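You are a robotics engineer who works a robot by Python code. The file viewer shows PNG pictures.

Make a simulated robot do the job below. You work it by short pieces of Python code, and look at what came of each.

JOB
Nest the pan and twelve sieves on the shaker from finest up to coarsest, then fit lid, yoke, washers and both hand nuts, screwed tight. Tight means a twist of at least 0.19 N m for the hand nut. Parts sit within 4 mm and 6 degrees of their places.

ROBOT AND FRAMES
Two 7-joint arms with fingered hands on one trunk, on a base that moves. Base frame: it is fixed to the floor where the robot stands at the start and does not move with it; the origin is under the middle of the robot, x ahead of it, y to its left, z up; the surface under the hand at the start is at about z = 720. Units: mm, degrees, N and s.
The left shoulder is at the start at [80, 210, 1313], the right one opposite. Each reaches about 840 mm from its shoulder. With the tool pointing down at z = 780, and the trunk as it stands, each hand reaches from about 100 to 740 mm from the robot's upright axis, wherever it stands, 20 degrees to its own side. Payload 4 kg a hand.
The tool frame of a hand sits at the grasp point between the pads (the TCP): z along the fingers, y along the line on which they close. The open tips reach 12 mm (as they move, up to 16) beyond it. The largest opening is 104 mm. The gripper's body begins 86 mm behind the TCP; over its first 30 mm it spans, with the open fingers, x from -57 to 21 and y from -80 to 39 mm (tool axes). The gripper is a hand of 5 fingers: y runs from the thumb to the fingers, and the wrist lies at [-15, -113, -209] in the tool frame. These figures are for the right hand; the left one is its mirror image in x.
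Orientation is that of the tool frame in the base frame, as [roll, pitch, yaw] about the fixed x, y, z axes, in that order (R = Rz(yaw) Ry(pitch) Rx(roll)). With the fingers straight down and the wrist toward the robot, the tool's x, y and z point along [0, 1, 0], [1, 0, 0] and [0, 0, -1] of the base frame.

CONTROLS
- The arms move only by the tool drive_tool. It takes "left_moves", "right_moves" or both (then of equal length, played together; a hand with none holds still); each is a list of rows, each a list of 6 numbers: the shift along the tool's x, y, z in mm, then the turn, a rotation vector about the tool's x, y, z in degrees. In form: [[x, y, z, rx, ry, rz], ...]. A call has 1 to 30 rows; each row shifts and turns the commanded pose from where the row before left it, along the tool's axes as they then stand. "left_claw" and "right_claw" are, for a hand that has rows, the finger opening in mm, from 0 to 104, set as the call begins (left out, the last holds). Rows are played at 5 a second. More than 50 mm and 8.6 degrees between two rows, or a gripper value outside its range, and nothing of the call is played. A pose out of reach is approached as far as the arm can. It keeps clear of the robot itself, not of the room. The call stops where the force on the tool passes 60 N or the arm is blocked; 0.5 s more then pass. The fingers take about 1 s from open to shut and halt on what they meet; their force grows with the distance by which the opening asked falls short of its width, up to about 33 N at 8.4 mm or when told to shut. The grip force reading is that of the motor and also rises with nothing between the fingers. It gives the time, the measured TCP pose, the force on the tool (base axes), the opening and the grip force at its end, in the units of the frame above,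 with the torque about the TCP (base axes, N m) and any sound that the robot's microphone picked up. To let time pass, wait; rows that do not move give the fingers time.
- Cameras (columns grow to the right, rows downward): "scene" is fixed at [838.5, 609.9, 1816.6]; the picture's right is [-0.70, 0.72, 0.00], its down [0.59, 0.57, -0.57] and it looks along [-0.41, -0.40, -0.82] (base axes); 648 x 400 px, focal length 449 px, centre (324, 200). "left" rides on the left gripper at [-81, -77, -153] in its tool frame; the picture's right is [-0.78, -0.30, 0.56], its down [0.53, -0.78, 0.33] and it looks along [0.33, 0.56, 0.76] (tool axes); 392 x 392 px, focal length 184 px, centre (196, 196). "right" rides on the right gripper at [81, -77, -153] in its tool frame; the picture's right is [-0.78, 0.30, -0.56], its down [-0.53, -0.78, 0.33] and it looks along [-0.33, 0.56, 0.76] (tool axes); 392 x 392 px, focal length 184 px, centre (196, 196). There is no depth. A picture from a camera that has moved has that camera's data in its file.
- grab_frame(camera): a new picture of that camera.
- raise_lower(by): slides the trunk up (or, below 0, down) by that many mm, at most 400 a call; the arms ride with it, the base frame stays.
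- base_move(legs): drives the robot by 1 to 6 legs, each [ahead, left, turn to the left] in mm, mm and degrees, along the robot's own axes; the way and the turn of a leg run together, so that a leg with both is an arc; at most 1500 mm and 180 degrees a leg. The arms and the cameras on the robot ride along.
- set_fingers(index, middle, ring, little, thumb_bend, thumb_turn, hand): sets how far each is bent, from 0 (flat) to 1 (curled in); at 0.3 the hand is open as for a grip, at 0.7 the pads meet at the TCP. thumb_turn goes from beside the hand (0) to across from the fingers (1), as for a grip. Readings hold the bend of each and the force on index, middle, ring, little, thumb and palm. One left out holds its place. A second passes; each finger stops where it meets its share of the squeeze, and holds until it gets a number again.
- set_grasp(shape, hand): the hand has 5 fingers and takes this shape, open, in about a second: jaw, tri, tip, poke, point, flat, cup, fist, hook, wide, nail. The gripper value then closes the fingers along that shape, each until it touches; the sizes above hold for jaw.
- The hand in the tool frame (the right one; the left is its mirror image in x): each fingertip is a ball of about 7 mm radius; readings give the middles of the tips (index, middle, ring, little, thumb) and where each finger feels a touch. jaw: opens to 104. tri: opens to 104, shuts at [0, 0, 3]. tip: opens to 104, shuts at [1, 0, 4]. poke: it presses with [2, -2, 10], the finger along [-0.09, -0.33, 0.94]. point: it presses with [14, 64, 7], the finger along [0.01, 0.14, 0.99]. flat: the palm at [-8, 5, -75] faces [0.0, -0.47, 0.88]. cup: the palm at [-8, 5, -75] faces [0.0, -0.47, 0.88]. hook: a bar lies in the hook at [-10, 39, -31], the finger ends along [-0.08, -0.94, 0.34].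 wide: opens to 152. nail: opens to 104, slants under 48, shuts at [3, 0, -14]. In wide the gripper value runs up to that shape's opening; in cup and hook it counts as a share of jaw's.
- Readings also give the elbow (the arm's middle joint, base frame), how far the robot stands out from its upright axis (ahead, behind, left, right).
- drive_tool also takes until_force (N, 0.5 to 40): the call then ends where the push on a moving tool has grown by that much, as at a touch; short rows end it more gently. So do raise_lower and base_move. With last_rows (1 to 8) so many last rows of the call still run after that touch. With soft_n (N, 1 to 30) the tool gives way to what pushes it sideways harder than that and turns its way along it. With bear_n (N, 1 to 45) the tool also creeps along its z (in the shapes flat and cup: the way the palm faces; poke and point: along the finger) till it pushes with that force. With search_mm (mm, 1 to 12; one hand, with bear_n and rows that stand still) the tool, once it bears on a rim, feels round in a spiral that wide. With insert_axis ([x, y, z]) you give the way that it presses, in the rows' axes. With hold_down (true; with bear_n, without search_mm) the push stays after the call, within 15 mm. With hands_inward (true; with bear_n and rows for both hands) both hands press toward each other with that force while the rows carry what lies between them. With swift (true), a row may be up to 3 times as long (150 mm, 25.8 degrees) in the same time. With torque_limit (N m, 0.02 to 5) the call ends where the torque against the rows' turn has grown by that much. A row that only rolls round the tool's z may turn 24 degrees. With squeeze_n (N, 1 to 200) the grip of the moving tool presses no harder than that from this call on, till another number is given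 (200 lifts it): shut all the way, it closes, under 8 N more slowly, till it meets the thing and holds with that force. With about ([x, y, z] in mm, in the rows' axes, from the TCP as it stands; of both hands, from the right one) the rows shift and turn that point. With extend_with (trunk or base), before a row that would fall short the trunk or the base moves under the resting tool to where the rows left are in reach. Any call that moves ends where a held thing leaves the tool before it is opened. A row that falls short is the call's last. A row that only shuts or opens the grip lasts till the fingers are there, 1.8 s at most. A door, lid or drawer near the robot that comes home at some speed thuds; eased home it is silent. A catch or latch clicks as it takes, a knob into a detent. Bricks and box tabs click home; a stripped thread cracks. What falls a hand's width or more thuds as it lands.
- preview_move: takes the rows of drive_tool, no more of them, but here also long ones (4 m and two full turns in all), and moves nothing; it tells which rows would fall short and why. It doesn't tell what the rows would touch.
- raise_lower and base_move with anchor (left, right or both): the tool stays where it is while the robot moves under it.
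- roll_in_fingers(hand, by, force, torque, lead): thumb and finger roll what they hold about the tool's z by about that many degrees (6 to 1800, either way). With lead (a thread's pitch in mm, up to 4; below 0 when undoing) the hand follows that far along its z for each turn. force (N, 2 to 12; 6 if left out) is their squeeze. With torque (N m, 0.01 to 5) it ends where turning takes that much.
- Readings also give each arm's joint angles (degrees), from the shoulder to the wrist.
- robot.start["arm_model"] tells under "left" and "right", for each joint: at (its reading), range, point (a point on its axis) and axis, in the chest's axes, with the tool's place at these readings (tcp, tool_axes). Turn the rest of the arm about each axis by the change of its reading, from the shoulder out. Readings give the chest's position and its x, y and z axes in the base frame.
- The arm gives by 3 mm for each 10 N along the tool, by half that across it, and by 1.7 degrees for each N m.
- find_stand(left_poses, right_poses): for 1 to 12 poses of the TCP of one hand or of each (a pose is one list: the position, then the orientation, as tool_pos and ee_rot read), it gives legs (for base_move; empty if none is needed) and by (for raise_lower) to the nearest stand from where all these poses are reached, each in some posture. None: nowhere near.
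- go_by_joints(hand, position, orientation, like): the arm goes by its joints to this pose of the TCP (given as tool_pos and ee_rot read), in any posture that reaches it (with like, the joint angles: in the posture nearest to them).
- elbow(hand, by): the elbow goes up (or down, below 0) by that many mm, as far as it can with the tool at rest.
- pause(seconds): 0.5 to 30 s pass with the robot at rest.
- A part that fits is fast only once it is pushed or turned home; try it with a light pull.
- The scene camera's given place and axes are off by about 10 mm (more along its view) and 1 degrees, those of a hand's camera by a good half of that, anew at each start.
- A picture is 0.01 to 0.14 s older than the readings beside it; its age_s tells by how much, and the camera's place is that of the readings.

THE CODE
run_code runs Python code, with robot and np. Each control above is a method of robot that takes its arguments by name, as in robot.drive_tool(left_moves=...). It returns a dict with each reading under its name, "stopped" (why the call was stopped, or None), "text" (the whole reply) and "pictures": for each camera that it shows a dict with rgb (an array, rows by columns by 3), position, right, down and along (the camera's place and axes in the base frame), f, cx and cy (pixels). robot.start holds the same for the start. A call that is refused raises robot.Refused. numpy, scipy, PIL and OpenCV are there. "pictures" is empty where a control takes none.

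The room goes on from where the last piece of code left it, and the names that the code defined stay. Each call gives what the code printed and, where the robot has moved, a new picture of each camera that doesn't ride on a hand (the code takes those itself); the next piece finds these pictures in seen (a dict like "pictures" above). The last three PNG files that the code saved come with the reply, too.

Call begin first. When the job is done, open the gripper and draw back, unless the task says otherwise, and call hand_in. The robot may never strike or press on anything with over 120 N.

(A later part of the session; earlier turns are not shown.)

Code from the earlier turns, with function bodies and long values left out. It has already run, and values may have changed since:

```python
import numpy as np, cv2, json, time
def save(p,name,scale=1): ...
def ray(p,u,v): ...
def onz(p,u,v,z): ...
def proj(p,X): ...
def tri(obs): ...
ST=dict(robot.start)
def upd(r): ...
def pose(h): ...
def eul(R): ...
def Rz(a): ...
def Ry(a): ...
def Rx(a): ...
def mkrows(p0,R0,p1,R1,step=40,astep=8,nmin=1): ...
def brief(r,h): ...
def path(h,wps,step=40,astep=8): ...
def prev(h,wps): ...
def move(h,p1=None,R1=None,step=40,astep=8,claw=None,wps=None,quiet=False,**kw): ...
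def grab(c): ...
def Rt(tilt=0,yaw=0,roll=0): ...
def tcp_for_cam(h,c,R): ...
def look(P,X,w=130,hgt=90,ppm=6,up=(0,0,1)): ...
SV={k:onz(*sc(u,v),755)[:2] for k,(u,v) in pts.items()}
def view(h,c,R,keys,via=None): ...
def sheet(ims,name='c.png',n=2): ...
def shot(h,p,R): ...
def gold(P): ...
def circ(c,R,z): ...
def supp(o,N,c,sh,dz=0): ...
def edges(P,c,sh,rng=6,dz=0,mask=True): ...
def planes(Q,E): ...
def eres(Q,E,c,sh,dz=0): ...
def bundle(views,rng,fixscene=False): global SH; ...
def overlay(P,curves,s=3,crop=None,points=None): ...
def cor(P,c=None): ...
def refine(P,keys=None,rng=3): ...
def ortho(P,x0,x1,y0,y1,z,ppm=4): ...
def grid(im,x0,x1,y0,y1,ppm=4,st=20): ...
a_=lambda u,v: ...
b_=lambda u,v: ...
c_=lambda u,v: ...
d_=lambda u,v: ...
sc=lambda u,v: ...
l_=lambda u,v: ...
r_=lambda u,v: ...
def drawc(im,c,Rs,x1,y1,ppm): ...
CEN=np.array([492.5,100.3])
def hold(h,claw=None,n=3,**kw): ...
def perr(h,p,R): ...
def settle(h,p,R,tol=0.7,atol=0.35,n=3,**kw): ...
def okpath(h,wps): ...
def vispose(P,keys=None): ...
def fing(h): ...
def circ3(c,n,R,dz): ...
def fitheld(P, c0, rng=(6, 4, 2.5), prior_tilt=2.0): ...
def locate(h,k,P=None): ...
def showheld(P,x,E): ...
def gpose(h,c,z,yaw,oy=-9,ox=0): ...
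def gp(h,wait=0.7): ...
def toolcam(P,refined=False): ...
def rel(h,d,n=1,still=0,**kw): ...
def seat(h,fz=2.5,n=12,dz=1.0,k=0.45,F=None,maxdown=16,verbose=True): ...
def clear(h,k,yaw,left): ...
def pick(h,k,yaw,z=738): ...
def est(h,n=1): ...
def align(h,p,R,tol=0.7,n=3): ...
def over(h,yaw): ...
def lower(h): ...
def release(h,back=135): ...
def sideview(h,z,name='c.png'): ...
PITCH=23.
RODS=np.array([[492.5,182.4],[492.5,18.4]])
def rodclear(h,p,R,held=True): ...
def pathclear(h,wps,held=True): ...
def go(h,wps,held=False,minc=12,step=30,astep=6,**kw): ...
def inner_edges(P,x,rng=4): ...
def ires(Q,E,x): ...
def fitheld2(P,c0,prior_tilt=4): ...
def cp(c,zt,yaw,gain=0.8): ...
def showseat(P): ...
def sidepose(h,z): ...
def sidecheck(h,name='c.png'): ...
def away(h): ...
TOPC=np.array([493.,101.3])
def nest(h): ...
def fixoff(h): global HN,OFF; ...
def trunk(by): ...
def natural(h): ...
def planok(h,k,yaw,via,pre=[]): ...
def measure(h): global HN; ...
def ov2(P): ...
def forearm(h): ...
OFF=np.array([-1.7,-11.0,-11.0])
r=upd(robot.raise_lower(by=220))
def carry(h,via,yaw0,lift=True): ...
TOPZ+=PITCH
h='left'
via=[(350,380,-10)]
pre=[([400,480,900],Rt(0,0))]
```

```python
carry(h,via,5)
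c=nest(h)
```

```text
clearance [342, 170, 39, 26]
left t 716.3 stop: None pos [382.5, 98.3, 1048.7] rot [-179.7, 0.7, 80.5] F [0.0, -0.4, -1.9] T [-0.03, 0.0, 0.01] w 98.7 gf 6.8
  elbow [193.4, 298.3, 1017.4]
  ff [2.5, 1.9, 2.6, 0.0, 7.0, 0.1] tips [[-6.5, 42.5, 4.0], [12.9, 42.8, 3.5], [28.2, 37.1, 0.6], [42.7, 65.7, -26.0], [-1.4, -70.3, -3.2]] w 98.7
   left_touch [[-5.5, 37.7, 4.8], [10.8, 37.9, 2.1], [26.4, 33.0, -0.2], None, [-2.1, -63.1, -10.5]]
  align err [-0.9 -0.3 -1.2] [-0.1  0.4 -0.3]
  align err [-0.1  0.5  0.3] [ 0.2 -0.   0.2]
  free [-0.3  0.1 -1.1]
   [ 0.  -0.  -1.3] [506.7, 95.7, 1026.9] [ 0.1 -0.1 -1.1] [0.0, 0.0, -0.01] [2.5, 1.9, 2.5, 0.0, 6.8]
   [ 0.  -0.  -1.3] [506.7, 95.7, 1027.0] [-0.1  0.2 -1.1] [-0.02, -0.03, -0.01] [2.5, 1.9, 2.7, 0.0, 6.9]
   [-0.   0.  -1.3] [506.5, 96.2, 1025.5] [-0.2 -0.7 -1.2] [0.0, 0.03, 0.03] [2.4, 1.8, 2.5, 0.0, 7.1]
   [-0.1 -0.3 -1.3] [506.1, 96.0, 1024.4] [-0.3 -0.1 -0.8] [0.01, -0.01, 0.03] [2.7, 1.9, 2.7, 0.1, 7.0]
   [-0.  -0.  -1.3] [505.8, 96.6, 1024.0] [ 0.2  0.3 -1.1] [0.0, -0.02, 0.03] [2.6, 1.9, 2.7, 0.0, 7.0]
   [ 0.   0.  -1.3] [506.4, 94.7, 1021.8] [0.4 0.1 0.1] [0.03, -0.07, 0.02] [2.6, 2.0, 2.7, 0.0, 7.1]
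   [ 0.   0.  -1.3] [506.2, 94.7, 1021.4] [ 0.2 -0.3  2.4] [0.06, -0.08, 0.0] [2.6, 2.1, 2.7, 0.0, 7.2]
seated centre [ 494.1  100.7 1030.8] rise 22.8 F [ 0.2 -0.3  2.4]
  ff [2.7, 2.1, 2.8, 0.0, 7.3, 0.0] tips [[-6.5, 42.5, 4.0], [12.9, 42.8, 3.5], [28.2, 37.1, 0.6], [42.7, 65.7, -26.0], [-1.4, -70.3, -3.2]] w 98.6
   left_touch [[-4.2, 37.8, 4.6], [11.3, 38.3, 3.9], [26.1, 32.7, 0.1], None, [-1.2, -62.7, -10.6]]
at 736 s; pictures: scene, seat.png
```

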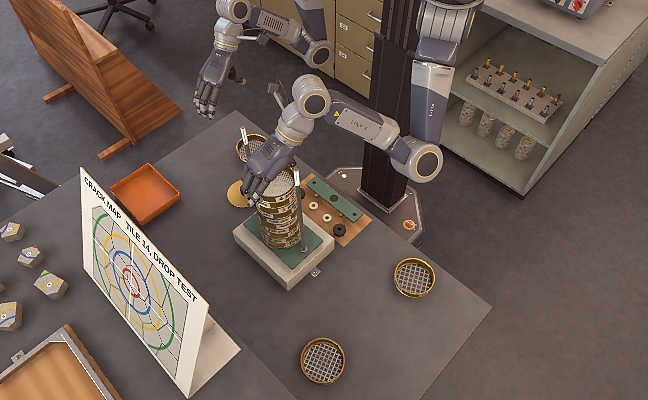

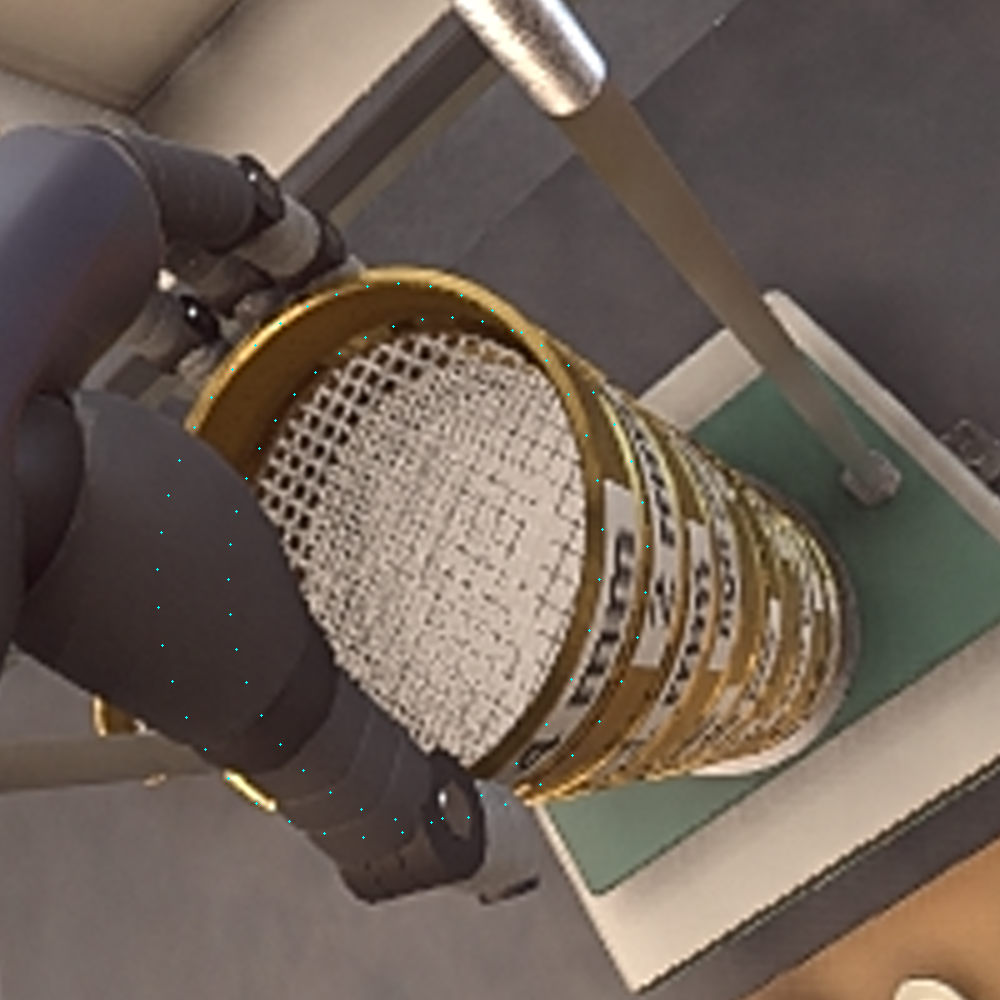

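```python
release('left'); TOPZ+=PITCH
away('left'); sidecheck('left')
h='right'
via=[(345,-130,15)]
assert planok(h,'B',10,via)
go(h,[gpose(h,SV['B'],810,10,oy=-3)])
pick(h,'B',10); print(ST[h+'_elbow'],ST[h+'_joint angles'])
```

```text
open [0.25, -0.11, 0.64] [0.1, 0.0, 0.1, 0.0, 0.0, 0.0]
  clearance [31, 49]
left t 745.0 stop: None pos [448.2, 295.6, 993.7] rot [150.0, 0.1, 54.6] F [-0.2, -0.4, 0.0] T [0.02, 0.02, -0.02] w 139.6 gf 0.1
  elbow [63.9, 271.2, 988.9]
plan clearance [207, 224, 224, 125, 41, 27, 19, 19, 19, 24]
  clearance [207]
right t 747.9 stop: None pos [331.1, -227.6, 810.1] rot [-179.8, 0.2, 100.0] F [-0.2, 0.2, -0.7] T [-0.01, 0.01, 0.02] w 140.1 gf 0.2
  elbow [-76.6, -245.5, 1029.3]
locate B [ 328.8 -223.7] shift [0.8 0.9] 54 0.23
err [  0.   -2.3 -15.6] [ 1.2  0.7 -1.3]
right t 754.1 stop: None pos [332.3, -223.5, 739.3] rot [179.9, -0.2, 100.0] F [-0.6, 0.8, 0.6] T [-0.02, -0.02, 0.01] w 123.6 gf 0.1
closed [337.0, -221.3, 738.4] [0.2 0.1 0.6]
  ff [2.9, 1.7, 2.9, 0.1, 7.1, 0.0] tips [[6.3, 44.8, 4.6], [-10.3, 45.1, 3.5], [-27.9, 38.0, -0.2], [-43.3, 65.5, -26.2], [2.1, -69.3, -3.5]] w 99.3
   right_touch [[5.3, 40.1, 3.7], [-11.3, 38.6, 2.7], [-24.1, 34.0, 0.0], None, [0.3, -61.2, -10.8]]
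lift None [-0.05, -0.23, -1.01]
lift None [0.16, 0.23, -1.23]
  ff [2.9, 1.7, 2.8, 0.0, 7.4, 0.1] tips [[6.3, 44.8, 4.6], [-10.3, 45.1, 3.5], [-27.9, 38.0, -0.2], [-43.3, 65.5, -26.2], [2.1, -69.3, -3.5]] w 99.2
   right_touch [[5.4, 39.7, 3.6], [-10.4, 39.0, 3.0], [-24.4, 33.8, 0.1], None, [0.2, -63.1, -10.9]]
held [ -0.6 -10.3  -8.7   1.1  -2.2 -57.3] 88 0.25
held [ -0.6 -10.3  -8.7   0.8  -2.3 -57.3] 86 0.24
held [ -0.6 -10.2  -8.5   0.9  -2.3 -57.3] 87 0.25
OFF [ -0.3 -10.6  -9.3] 0.9
[-66.5, -244.3, 1024.7] [-15.0, -26.9, 17.7, 100.6, 20.7, -39.2, -20.1]
at 762 s; pictures: scene, c.png, held.png
```

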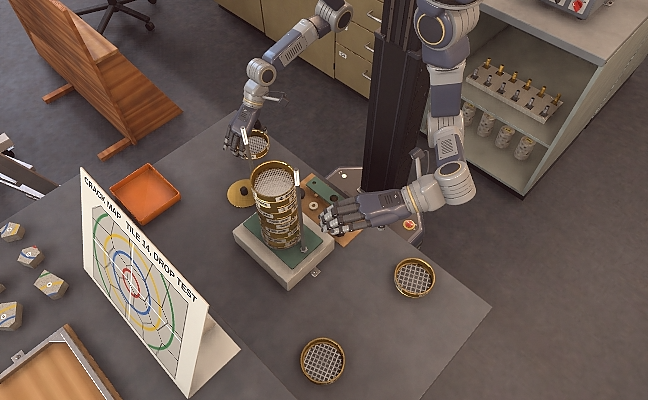

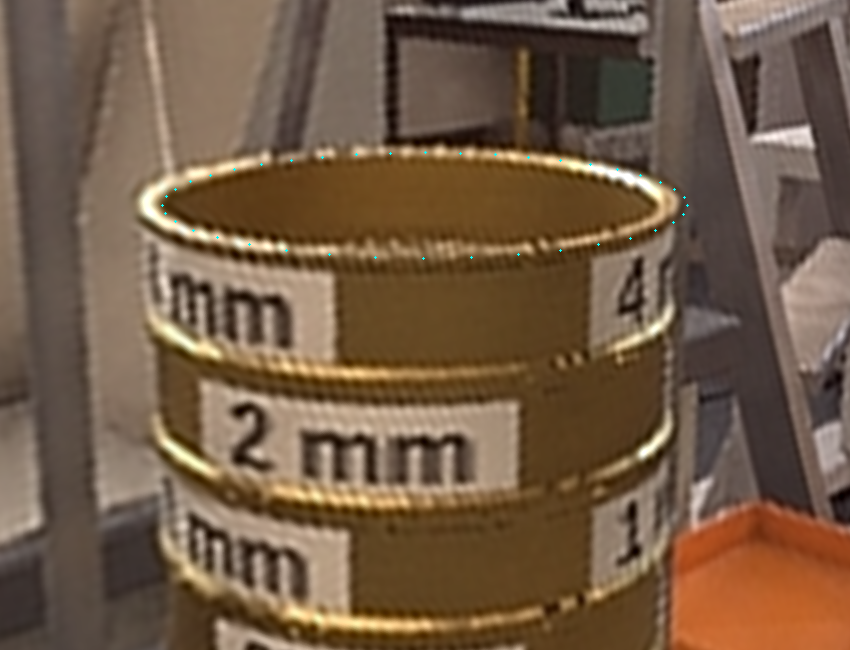

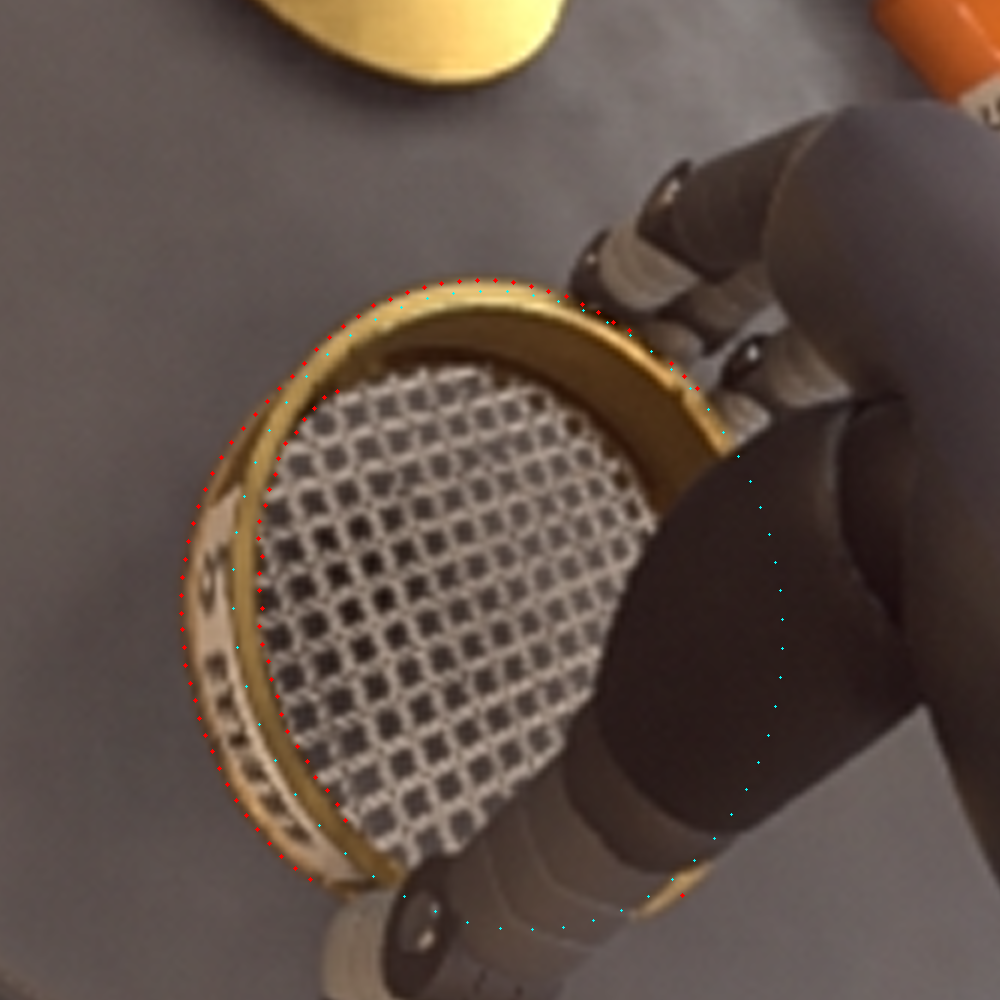

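```python
carry(h,via,10)
c=nest(h)
```

```text
clearance [223, 126, 42, 28]
right t 769.0 stop: None pos [379.3, 102.6, 1069.1] rot [-179.8, 0.2, 100.0] F [-0.9, -0.6, -1.1] T [-0.01, -0.01, 0.04] w 98.9 gf 6.9
  elbow [67.0, -3.3, 1066.1]
  ff [2.6, 1.4, 2.7, 0.1, 6.7, 0.1] tips [[6.3, 44.8, 4.6], [-11.3, 44.4, 3.3], [-27.9, 38.0, -0.2], [-43.3, 65.5, -26.2], [2.1, -69.3, -3.5]] w 98.9
   right_touch [[5.1, 39.5, 4.0], [-10.0, 38.6, 3.1], [-26.1, 34.1, 0.5], None, [0.7, -61.5, -10.8]]
  align err [ 1.5 -0.2  0.8] [-0.2 -0.1 -0. ]
  align err [-0.   1.4 -1. ] [-0.2 -0.1 -0. ]
  align err [-0.   0.2 -0.4] [-0.2 -0.1 -0. ]
  free [ 0.  0. -1.]
   [-0.   0.  -1.3] [505.8, 102.7, 1051.4] [ 0.1  0.1 -1.3] [-0.01, 0.0, -0.05] [2.7, 1.5, 2.9, 0.0, 6.7]
   [ 0.   0.  -1.3] [504.0, 103.8, 1049.1] [-0.3 -0.2 -1.1] [-0.02, -0.02, 0.0] [2.6, 1.5, 2.8, 0.0, 6.7]
   [-0.  -0.  -1.3] [505.6, 106.3, 1050.0] [-0.1  0.1 -1.4] [0.0, 0.02, -0.03] [2.6, 1.5, 2.8, 0.0, 6.6]
   [-0.   0.  -1.3] [504.9, 106.8, 1047.6] [ 0.3 -0.4 -1.1] [-0.01, -0.01, 0.03] [2.7, 1.5, 3.0, 0.0, 6.6]
   [ 0.  -0.  -1.3] [503.6, 103.7, 1046.7] [-0.1  0.2 -1. ] [0.02, -0.01, -0.01] [2.7, 1.6, 2.8, 0.2, 6.6]
   [-0.   0.  -1.3] [503.9, 105.0, 1045.3] [ 0.3  0.2 -0.3] [0.0, -0.04, -0.01] [2.9, 1.5, 2.7, 0.0, 6.7]
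   [ 0.   0.  -1.3] [502.6, 104.6, 1044.4] [-0.1 -0.5  2.2] [-0.01, -0.1, 0.03] [2.6, 1.5, 2.8, 0.1, 7.3]
seated centre [ 492.5  102.2 1053.4] rise 22.4 F [-0.1 -0.5  2.2]
  ff [2.7, 1.6, 2.8, 0.0, 7.3, 0.1] tips [[6.7, 45.2, 4.2], [-11.0, 44.0, 2.7], [-27.9, 38.0, -0.2], [-43.3, 65.5, -26.2], [2.2, -68.8, -4.4]] w 98.9
   right_touch [[5.0, 39.9, 4.1], [-9.6, 39.8, 2.8], [-25.6, 34.4, -0.7], None, [0.7, -62.4, -11.5]]
at 791 s; pictures: scene, seat.png
```

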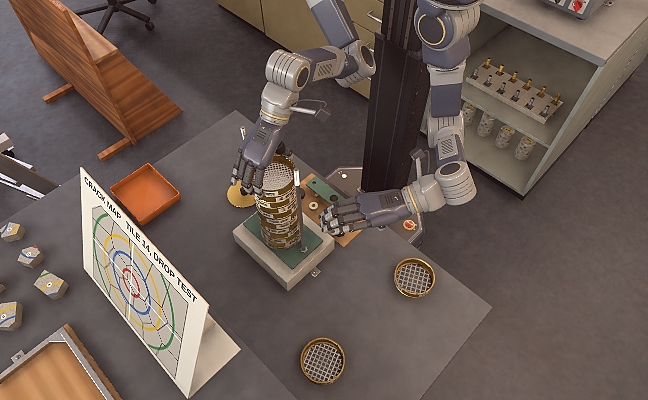

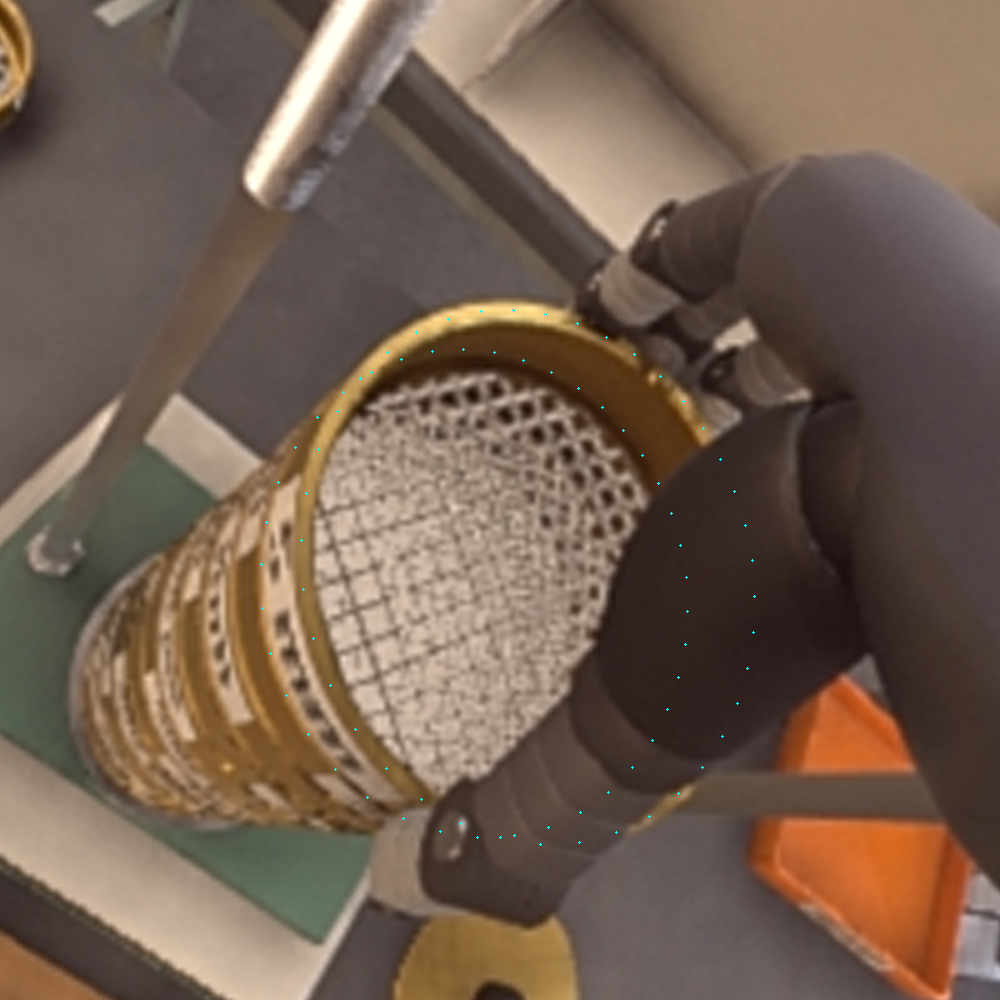

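```python
release('right'); TOPZ+=PITCH
go('right',[([365,-50,pose('right')[0][2]],Rt(0,20)),sidepose('right',TOPZ-40)])
def planeview(P,z0,z1,w=220,ppm=4,c=None):
    c=CEN if c is None else np.array(c)
    Q=cor(P); d=c-Q['position'][:2]; D=np.linalg.norm(d); d/=D; rr=np.array([d[1],-d[0]])
    u,z=np.meshgrid((np.arange(int(w*ppm))+.5)/ppm-w/2,z1-(np.arange(int((z1-z0)*ppm))+.5)/ppm)
    X=np.stack([c[0]+u*rr[0],c[1]+u*rr[1],z],-1)
    uv=proj(Q,X.reshape(-1,3)).reshape(u.shape+(2,)).astype(np.float32)-.5
    im=cv2.remap(P['rgb'],uv[...,0],uv[...,1],cv2.INTER_CUBIC)
    def mark(cc,R,col):
        v=cc-Q['position'][:2]; a=np.arctan2(v@rr,v@d); b=np.arcsin(R/np.linalg.norm(v))
        for t in(a-b,a+b):
            uu=int((D*np.tan(t)+w/2)*ppm)
            if 0<=uu<im.shape[1]: im[::6,uu]=col; im[1::6,uu]=col
    for r in RODS: mark(r,4.5,(0,255,255))
    mark(CEN,51,(0,255,0))
    return im
PL=gp('left'); refine(PL); PR=gp('right'); refine(PR)
save(np.hstack([planeview(PL,800,1150,ppm=3.5),planeview(PR,800,1150,ppm=3.5)]),'c.png')
```

```text
open [-0.19, 0.15, 0.6] [0.0, 0.0, 0.1, 0.1, 0.0, 0.0]
  clearance [31, 50]
right t 800.0 stop: None pos [442.9, -92.9, 978.7] rot [149.9, -0.3, 125.1] F [0.0, 0.9, 0.0] T [0.01, 0.01, -0.02] w 140.0 gf 0.1
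  elbow [47.2, -56.6, 1026.5]
at 801 s; pictures: scene, c.png
```

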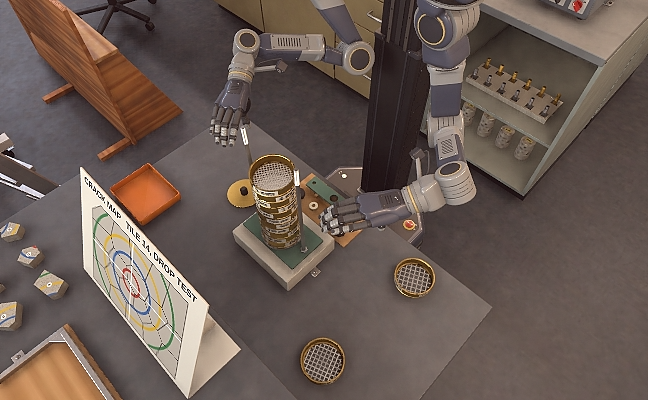

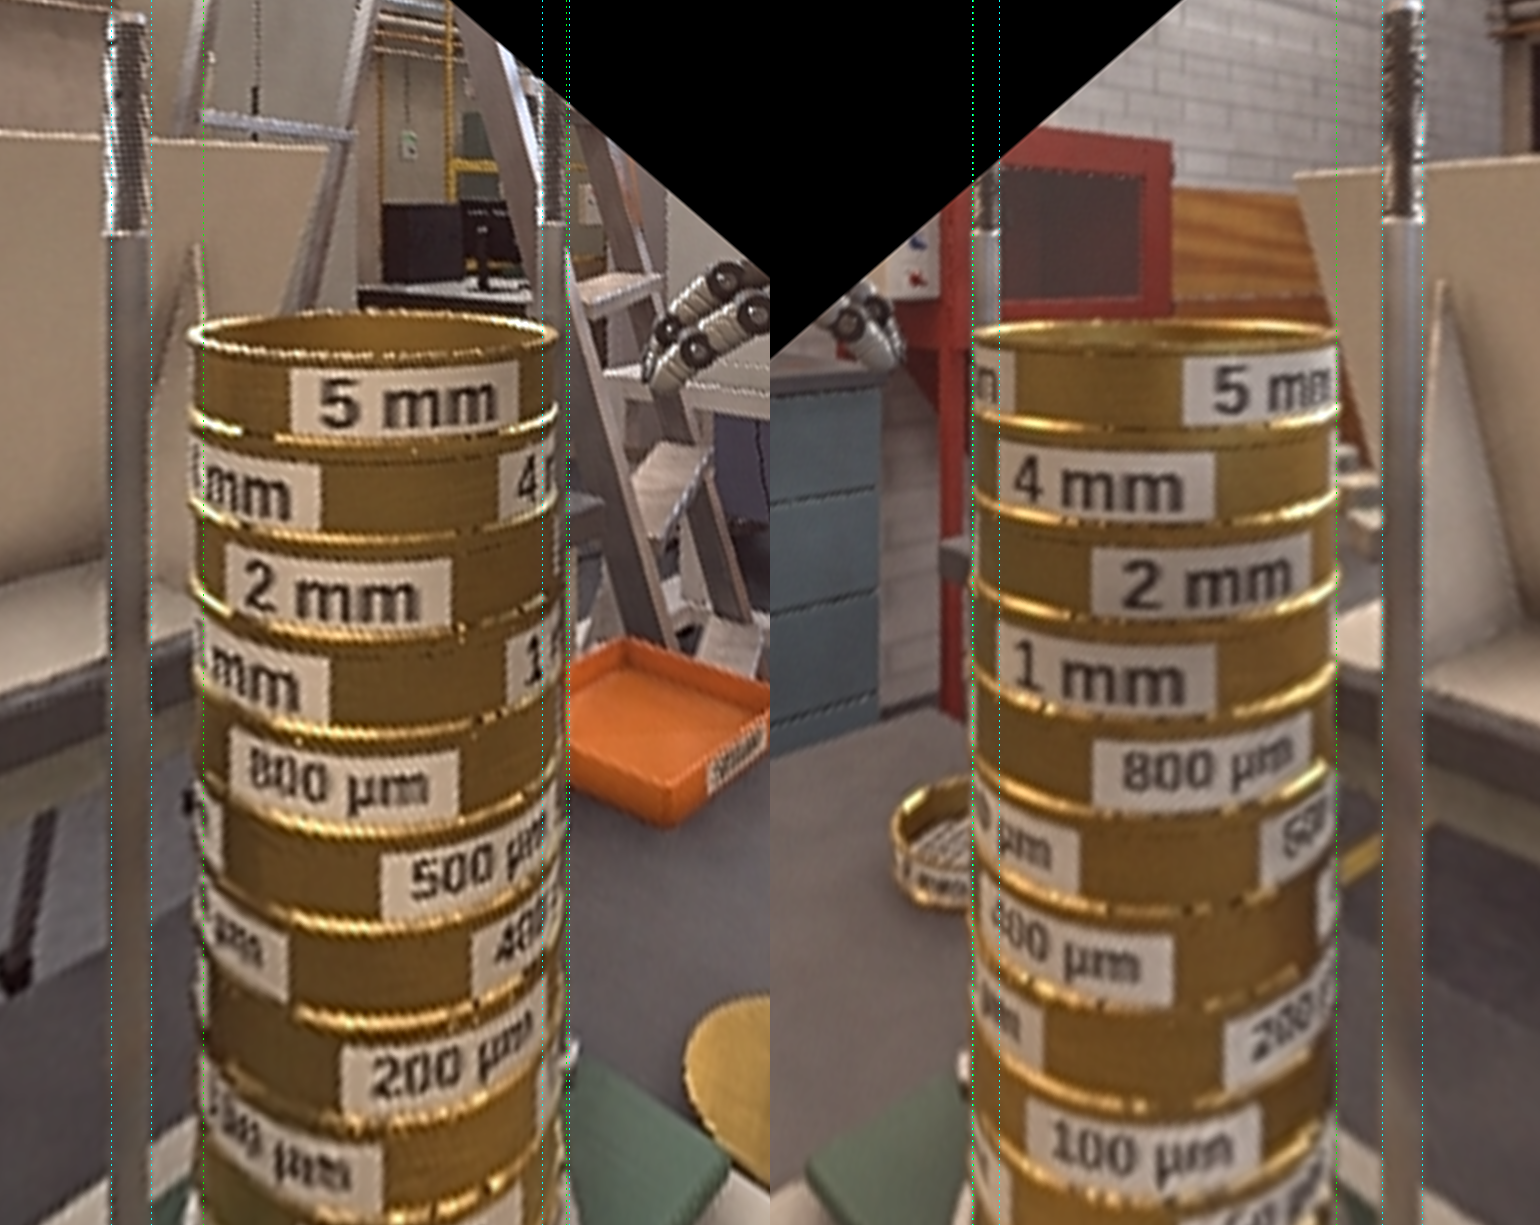

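```python
TOPC=np.array([492.2,100.4])
go('right',[([360,-330,1050],Rt(0,10))]); natural('right')
h='left'
go(h,[([520,420,990],Rt(0,-25))])
r=upd(robot.raise_lower(by=-150)); print(r['stopped'],r['chest position'],r['left_tool_pos'],r['right_tool_pos'],r['left_elbow'],r['right_elbow'])
go(h,[gpose(h,SV['H'],810,-20,oy=-3)])
pick(h,'H',-20); print(ST[h+'_elbow'])
```

```text
clearance [59]
right t 804.9 stop: None pos [358.5, -332.6, 1047.6] rot [179.7, -0.1, 99.6] F [0.0, -0.3, -0.3] T [0.03, 0.0, 0.02] w 140.0 gf 0.0
  elbow [122.4, -288.0, 997.0]
right t 809.6 stop: None pos [359.2, -333.7, 1047.3] rot [180.0, 0.0, 99.6] F [0.5, 0.5, -1.7] T [-0.01, 0.02, -0.02] w 140.0 gf 0.0
[-74.9, -55.3, 101.3, 127.2, 64.5, -81.1, 2.5] [-3.6, -438.8, 1109.7]
  clearance [61]
left t 811.3 stop: None pos [519.0, 419.9, 991.7] rot [-179.9, 0.2, 65.1] F [-0.3, -0.1, -0.2] T [0.03, -0.01, -0.01] w 139.6 gf 0.0
  elbow [151.2, 421.6, 1081.4]
None [3.0, -0.8, 1133.0] [519.2, 418.7, 841.8] [358.0, -333.4, 899.0] [151.3, 422.3, 933.4] [-4.7, -440.5, 958.1]
  clearance [147]
left t 815.1 stop: None pos [651.1, 400.2, 808.6] rot [-179.6, 0.2, 70.1] F [0.3, 0.5, 0.1] T [0.03, -0.03, 0.0] w 139.6 gf 0.1
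  elbow [254.3, 399.8, 979.9]
locate H [648.1 401.8] shift [ 0.7 -0.3] 45 0.17
err [  0.5   0.1 -15.4] [ 0.8 -0.4 -0.1]
left t 821.4 stop: None pos [649.4, 401.4, 738.4] rot [180.0, 0.1, 70.2] F [0.0, -0.3, -1.0] T [-0.03, -0.02, 0.01] w 123.5 gf 0.1
closed [655.3, 398.7, 738.2] [ 0.3 -0.1  0.1]
  ff [3.0, 2.1, 2.6, 0.0, 8.3, 0.0] tips [[-6.3, 44.2, 4.8], [10.4, 42.7, 3.7], [28.1, 36.9, 0.3], [44.2, 67.2, -26.0], [-1.1, -71.1, -5.2]] w 100.0
   left_touch [[-4.2, 38.6, 4.2], [10.6, 37.8, 4.2], [26.6, 31.7, 0.1], None, [0.1, -63.8, -11.3]]
lift None [0.06, -0.07, -1.13]
lift None [-0.2, -0.02, -0.93]
  ff [3.0, 1.8, 3.7, 0.0, 8.4, 0.1] tips [[-6.3, 44.2, 4.8], [10.4, 42.7, 3.7], [28.2, 36.1, 1.1], [44.2, 67.2, -26.0], [-1.1, -71.1, -5.2]] w 100.0
   left_touch [[-4.4, 38.4, 5.1], [10.3, 38.4, 4.6], [25.2, 31.4, 1.1], None, [-0.5, -63.8, -11.0]]
held [  1.2 -12.7  -7.6   0.6  -0.5 -57.3] 87 0.2
held [  1.3 -12.7  -7.5   0.8  -0.6 -57.3] 88 0.19
held [  1.2 -12.8  -7.7   0.6  -0.4 -57.3] 88 0.19
OFF [  0.5 -13.3  -8.9] 0.6
[253.3, 389.7, 964.7]
at 830 s; pictures: scene, held.png
```

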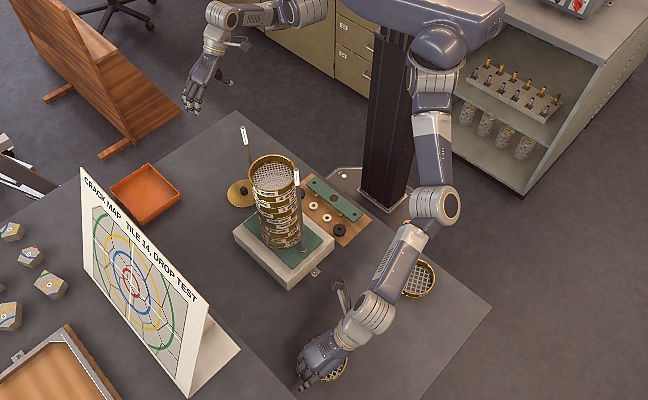

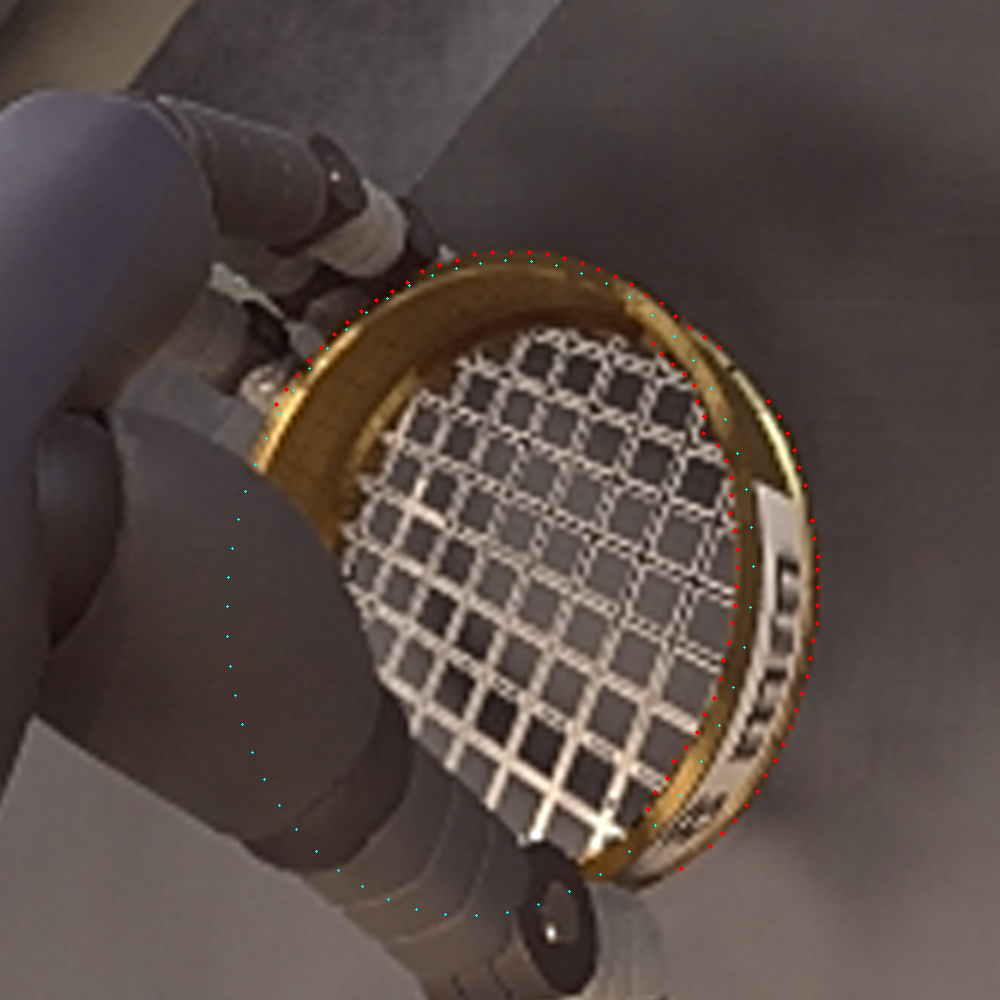

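```python
go(h,[([650,399,790],Rt(0,-20)),([520,400,850],Rt(0,-20))],held=True,step=20)
r=upd(robot.raise_lower(by=200)); print(r['stopped'],r['chest position'],r['left_tool_pos'],r['right_tool_pos'],r['left_elbow'],r['right_elbow']); fing(h)
carry(h,[(380,330,-20)],-20,lift=False)
c=nest(h)
```

```text
clearance [147, 138]
left t 832.0 stop: None pos [519.9, 400.2, 851.5] rot [179.8, 0.0, 70.2] F [0.0, 0.9, -1.2] T [0.01, -0.03, -0.03] w 100.0 gf 7.6
  elbow [146.9, 416.9, 927.2]
None [2.9, -0.3, 1331.3] [520.2, 400.1, 1049.2] [360.2, -333.3, 1096.2] [150.2, 418.8, 1128.0] [-4.9, -439.6, 1157.3]
  ff [3.0, 1.7, 3.7, 0.0, 8.2, 0.1] tips [[-6.3, 44.2, 4.8], [10.4, 42.7, 3.7], [28.2, 36.1, 1.1], [44.2, 67.2, -26.0], [-1.1, -71.1, -5.2]] w 100.0
   left_touch [[-6.3, 38.7, 5.1], [9.5, 37.1, 4.0], [25.7, 31.9, 0.7], None, [-0.5, -64.1, -11.4]]
  clearance [104, 39, 26]
left t 839.0 stop: None pos [379.6, 97.2, 1096.3] rot [179.8, -0.2, 79.9] F [0.1, -0.1, -1.8] T [-0.01, 0.0, -0.01] w 100.2 gf 7.3
  elbow [203.8, 329.5, 1090.2]
  ff [2.9, 1.7, 3.7, 0.1, 8.0, 0.0] tips [[-6.3, 44.2, 4.8], [10.4, 42.7, 3.7], [28.2, 36.1, 1.1], [44.2, 67.2, -26.0], [-1.1, -71.1, -5.2]] w 100.2
   left_touch [[-6.2, 38.6, 4.4], [9.9, 36.6, 4.0], [25.2, 32.8, 1.5], None, [0.3, -64.0, -10.7]]
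  align err [ 0.4  0.6 -0.9] [-0.1 -0.1  0.2]
  free [ 0.   0.3 -0.9]
   [-0.   0.  -1.3] [503.9, 99.2, 1073.8] [ 0.2 -0.4 -0.8] [0.03, -0.03, 0.01] [2.8, 1.6, 3.6, 0.0, 7.9]
   [ 0.  -0.  -1.3] [504.8, 98.1, 1073.7] [ 0.1 -0.1 -0.9] [0.01, 0.0, -0.01] [2.9, 1.7, 3.6, 0.0, 7.9]
   [ 0.  -0.  -1.3] [504.6, 98.7, 1072.2] [ 0.2 -0.1 -0.8] [-0.02, -0.02, 0.0] [2.9, 1.7, 3.7, 0.1, 7.9]
   [ 0.  -0.  -1.3] [503.6, 99.1, 1070.8] [ 0.8 -0.2  0.2] [0.01, 0.02, 0.03] [3.1, 1.8, 3.9, 0.0, 7.9]
   [ 0.4 -0.1 -1.3] [505.2, 98.2, 1068.0] [ 0.3 -0.  -0.8] [-0.02, 0.02, 0.0] [3.1, 1.7, 3.7, 0.1, 8.1]
   [ 0.  -0.  -1.3] [505.4, 98.9, 1067.6] [0.1 0.1 0.3] [0.0, -0.04, 0.01] [3.0, 1.7, 3.7, 0.1, 8.4]
   [ 0.   0.  -1.3] [505.2, 98.5, 1067.2] [0.4 0.8 2.8] [0.06, -0.05, 0.01] [3.0, 1.9, 3.9, 0.0, 8.6]
seated centre [ 492.2  100.4 1077.5] rise 23.5 F [0.4 0.8 2.8]
  ff [3.1, 1.9, 4.0, 0.1, 8.6, 0.0] tips [[-6.3, 44.2, 4.8], [10.4, 42.7, 3.7], [28.2, 36.1, 1.1], [44.2, 67.2, -26.0], [-1.1, -71.1, -5.2]] w 100.2
   left_touch [[-6.5, 38.7, 4.9], [10.6, 38.1, 4.7], [24.7, 31.5, 1.4], None, [-0.2, -64.3, -11.5]]
at 858 s; pictures: scene, seat.png
```

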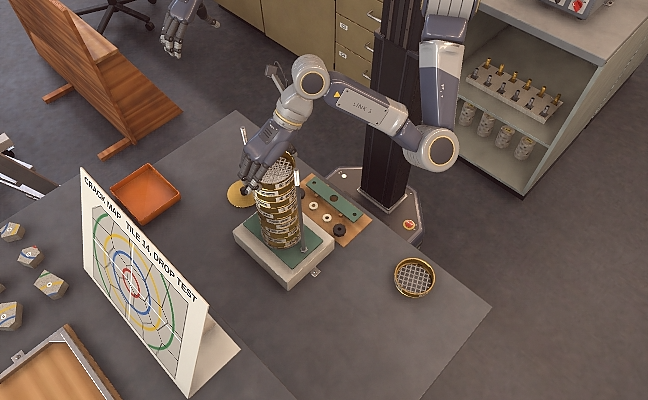

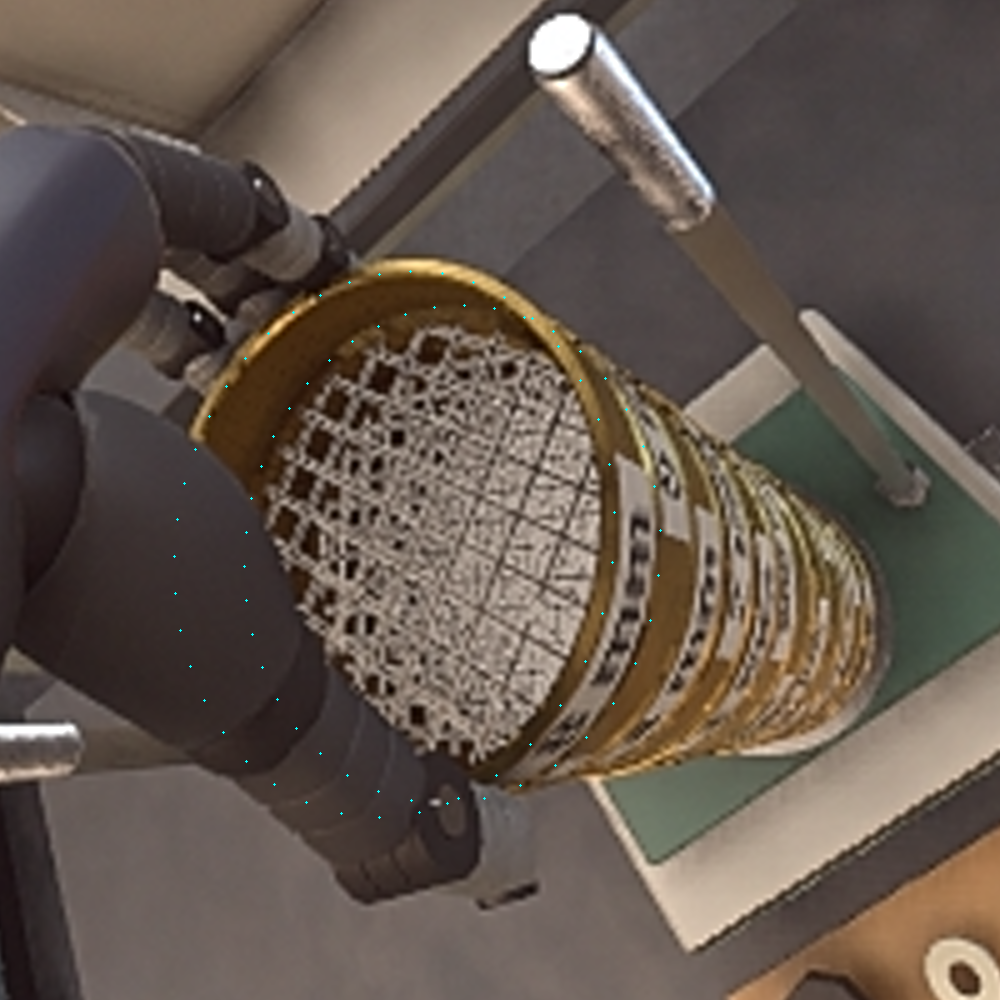

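```python
RODPICS=[P for P in [gp('left')]]
release('left'); TOPZ+=PITCH
away('left'); RODPICS.append(sidecheck('left'))
via=[(345,350,-15)]
pre=[([400,420,900],Rt(0,-10))]
assert planok(h,'K',-10,via,pre)
go(h,pre+[gpose(h,SV['K'],810,-10,oy=-3)])
pick(h,'K',-10); print(ST[h+'_elbow'])
```

```text
open [0.21, 0.11, 0.41] [0.1, 0.0, 0.1, 0.0, 0.0, 0.0]
  clearance [31, 49]
left t 868.3 stop: None pos [441.7, 296.0, 1039.3] rot [150.3, 0.2, 55.3] F [-0.2, 0.3, 0.1] T [-0.03, 0.02, 0.03] w 139.0 gf 0.1
  elbow [63.7, 264.2, 1036.4]
plan clearance [62, 204, 224, 224, 142, 40, 27, 25, 25, 25, 25]
  clearance [62, 207]
left t 871.7 stop: None pos [331.2, 421.8, 810.3] rot [180.0, 0.1, 79.9] F [-0.8, -0.6, -0.4] T [0.02, -0.02, -0.03] w 139.0 gf 0.1
  elbow [68.9, 197.0, 1033.0]
locate K [326.8 425.9] shift [-0.7  0.6] 59 0.16
err [ -0.7  -0.5 -15.7] [0.2 0.8 0.8]
left t 878.1 stop: None pos [331.1, 425.2, 738.1] rot [179.7, -0.3, 80.4] F [-0.1, 0.7, -0.4] T [-0.03, 0.0, -0.02] w 122.9 gf 0.0
closed [334.7, 424.4, 739.2] [0.5 0.3 0. ]
  ff [1.8, 2.1, 2.3, 0.1, 5.9, 0.0] tips [[-5.7, 43.8, 3.2], [11.3, 42.7, 4.0], [28.2, 35.6, 0.3], [44.0, 66.9, -25.9], [-0.3, -73.2, -5.0]] w 101.1
   left_touch [[-6.5, 38.2, 3.6], [11.0, 37.0, 4.1], [26.3, 30.3, 0.5], None, [0.1, -65.1, -11.0]]
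lift None [0.04, 0.05, -1.0]
lift None [0.01, -0.05, -1.19]
  ff [1.3, 1.4, 3.5, 0.0, 5.7, 0.0] tips [[-5.7, 43.8, 3.2], [11.3, 42.7, 4.0], [26.8, 34.7, 0.7], [44.0, 66.9, -25.9], [-0.8, -74.2, -5.1]] w 101.6
   left_touch [[-7.3, 37.9, 3.9], [10.6, 35.3, 4.8], [25.2, 29.9, 1.1], None, [-1.3, -65.0, -11.5]]
held [  0.1 -14.5  -7.2   1.4  -1.3 -57.3] 87 0.25
held [  0.1 -14.5  -7.1   1.5  -1.5 -57.3] 89 0.21
held [  0.1 -14.5  -7.2   1.2  -1.4 -57.3] 89 0.21
OFF [ -0.8 -15.2  -8.8] 1.4
[68.3, 205.1, 1036.2]
at 886 s; pictures: scene, c.png, held.png
```

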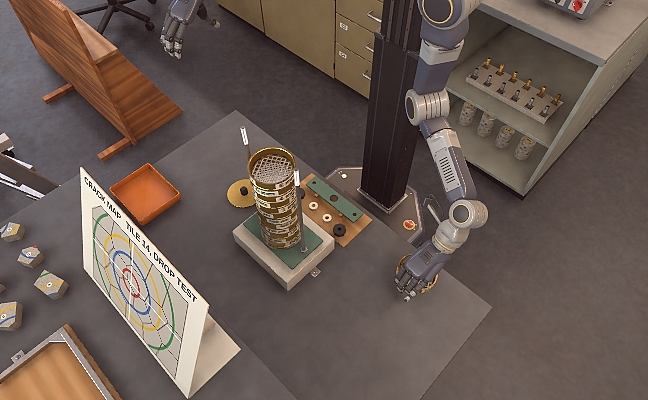

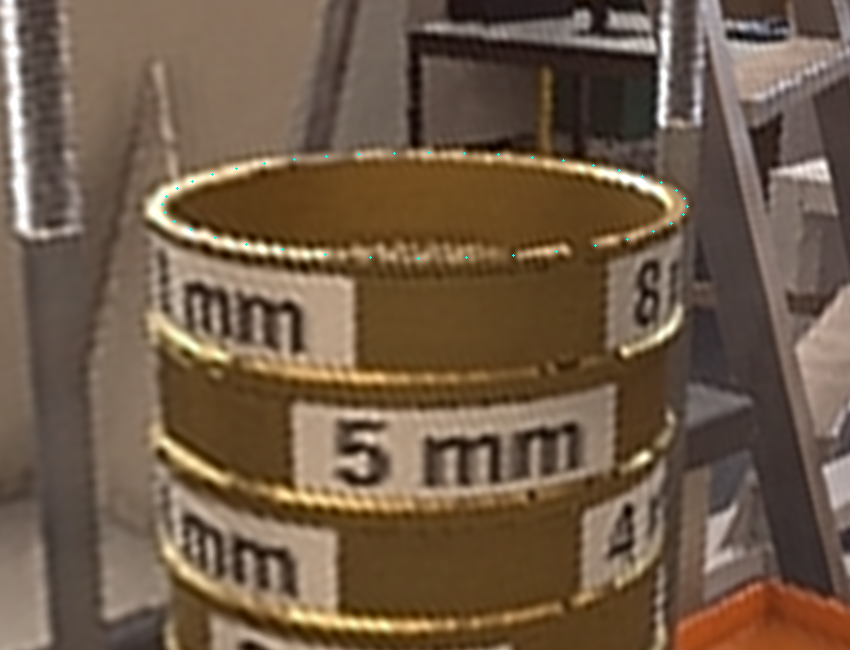

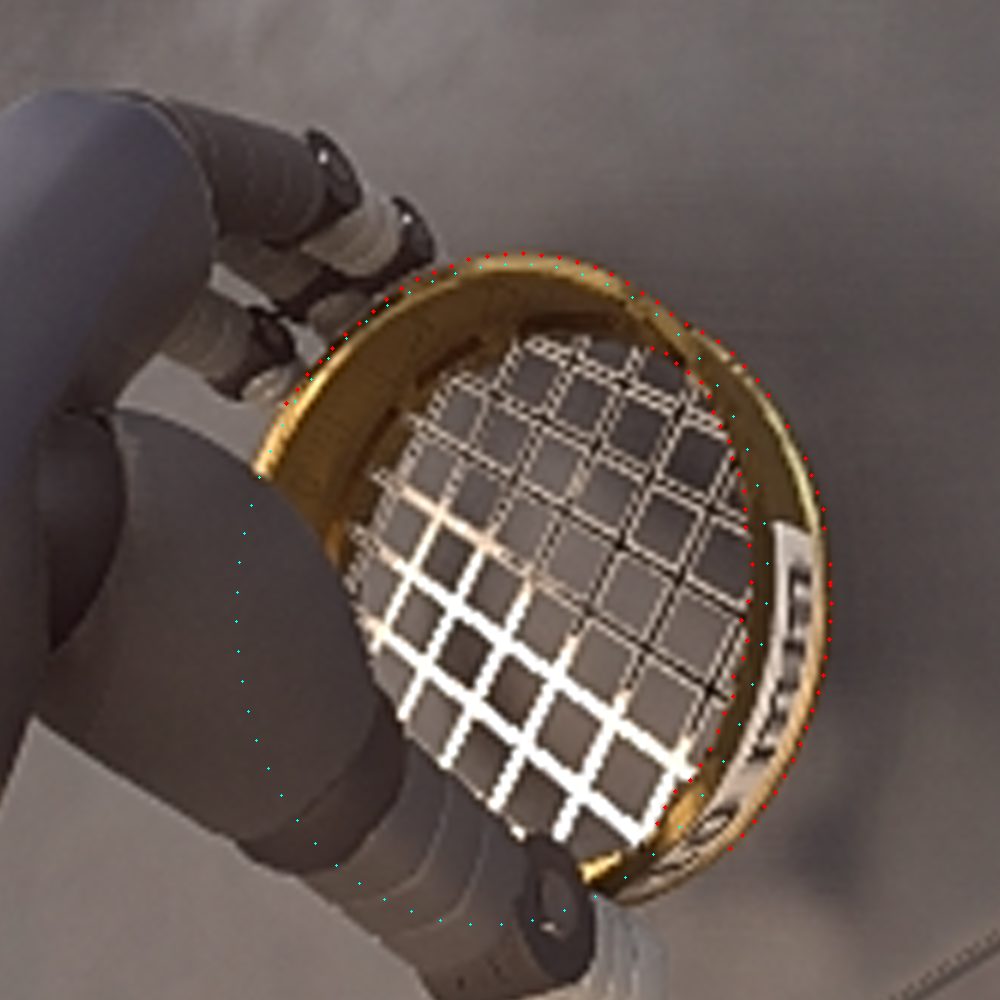

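```python
r=rel(h,[0,0,-12],n=3); r=rel(h,[0,0,-9],n=6,until_force=2); brief(r,h)
hold(h,130,n=6); r=rel(h,[0,0,48],n=5,until_force=4); brief(r,h)
pick(h,'K',-10)
```

```text
left t 888.5 stop: stopped in row 6 (left hand): the force on the tool changed by as much as was asked; the commanded pose now lies on the row's line, as far along as the tool got pos [335.3, 423.0, 739.3] rot [179.8, -0.3, 80.4] F [0.6, -0.3, -0.4] T [0.03, -0.01, -0.03] w 102.1 gf 6.2
left t 893.8 stop: None pos [335.3, 424.0, 788.7] rot [179.8, -0.3, 80.4] F [0.1, -0.7, 0.1] T [-0.01, 0.0, 0.02] w 130.9 gf 0.1
locate K [323.6 424.9] shift [-3.2 -0.9] 60 0.17
err [ -5.6  -1.3 -15.2] [0.8 0.3 2.1]
left t 899.3 stop: None pos [324.3, 422.2, 735.5] rot [-180.0, 0.0, 79.9] F [0.0, 0.0, 0.1] T [0.02, 0.03, 0.02] w 124.4 gf 0.1
closed [328.6, 422.8, 737.9] [0.3 0.1 0.5]
  ff [2.4, 1.4, 2.7, 0.1, 5.8, 0.0] tips [[-7.0, 43.1, 4.8], [10.6, 43.4, 3.3], [27.7, 36.3, 0.9], [43.7, 66.3, -25.9], [-1.5, -72.3, -5.0]] w 100.7
   left_touch [[-5.3, 38.6, 4.1], [11.6, 37.0, 2.5], [24.8, 33.0, 1.3], None, [-0.5, -64.1, -10.8]]
lift None [-0.1, 0.07, -1.15]
lift None [0.12, 0.05, -1.35]
  ff [2.3, 1.3, 2.6, 0.0, 5.9, 0.0] tips [[-7.0, 43.1, 4.8], [10.6, 43.4, 3.3], [27.7, 36.3, 0.9], [42.1, 66.9, -25.5], [-1.5, -72.3, -5.0]] w 100.6
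   left_touch [[-5.6, 37.8, 3.8], [10.3, 36.8, 4.5], [24.6, 30.9, 1.6], None, [-0.7, -64.9, -10.1]]
held [  2.  -14.3  -7.3  -0.6  -1.4 -57.3] 91 0.17
held [  2.  -14.2  -7.3  -0.6  -1.3 -57.3] 90 0.18
held [  2.  -14.3  -7.6  -0.6  -1.2 -57.3] 90 0.18
OFF [  1.2 -14.9  -8.9] -0.6
at 907 s; pictures: scene, held.png
```

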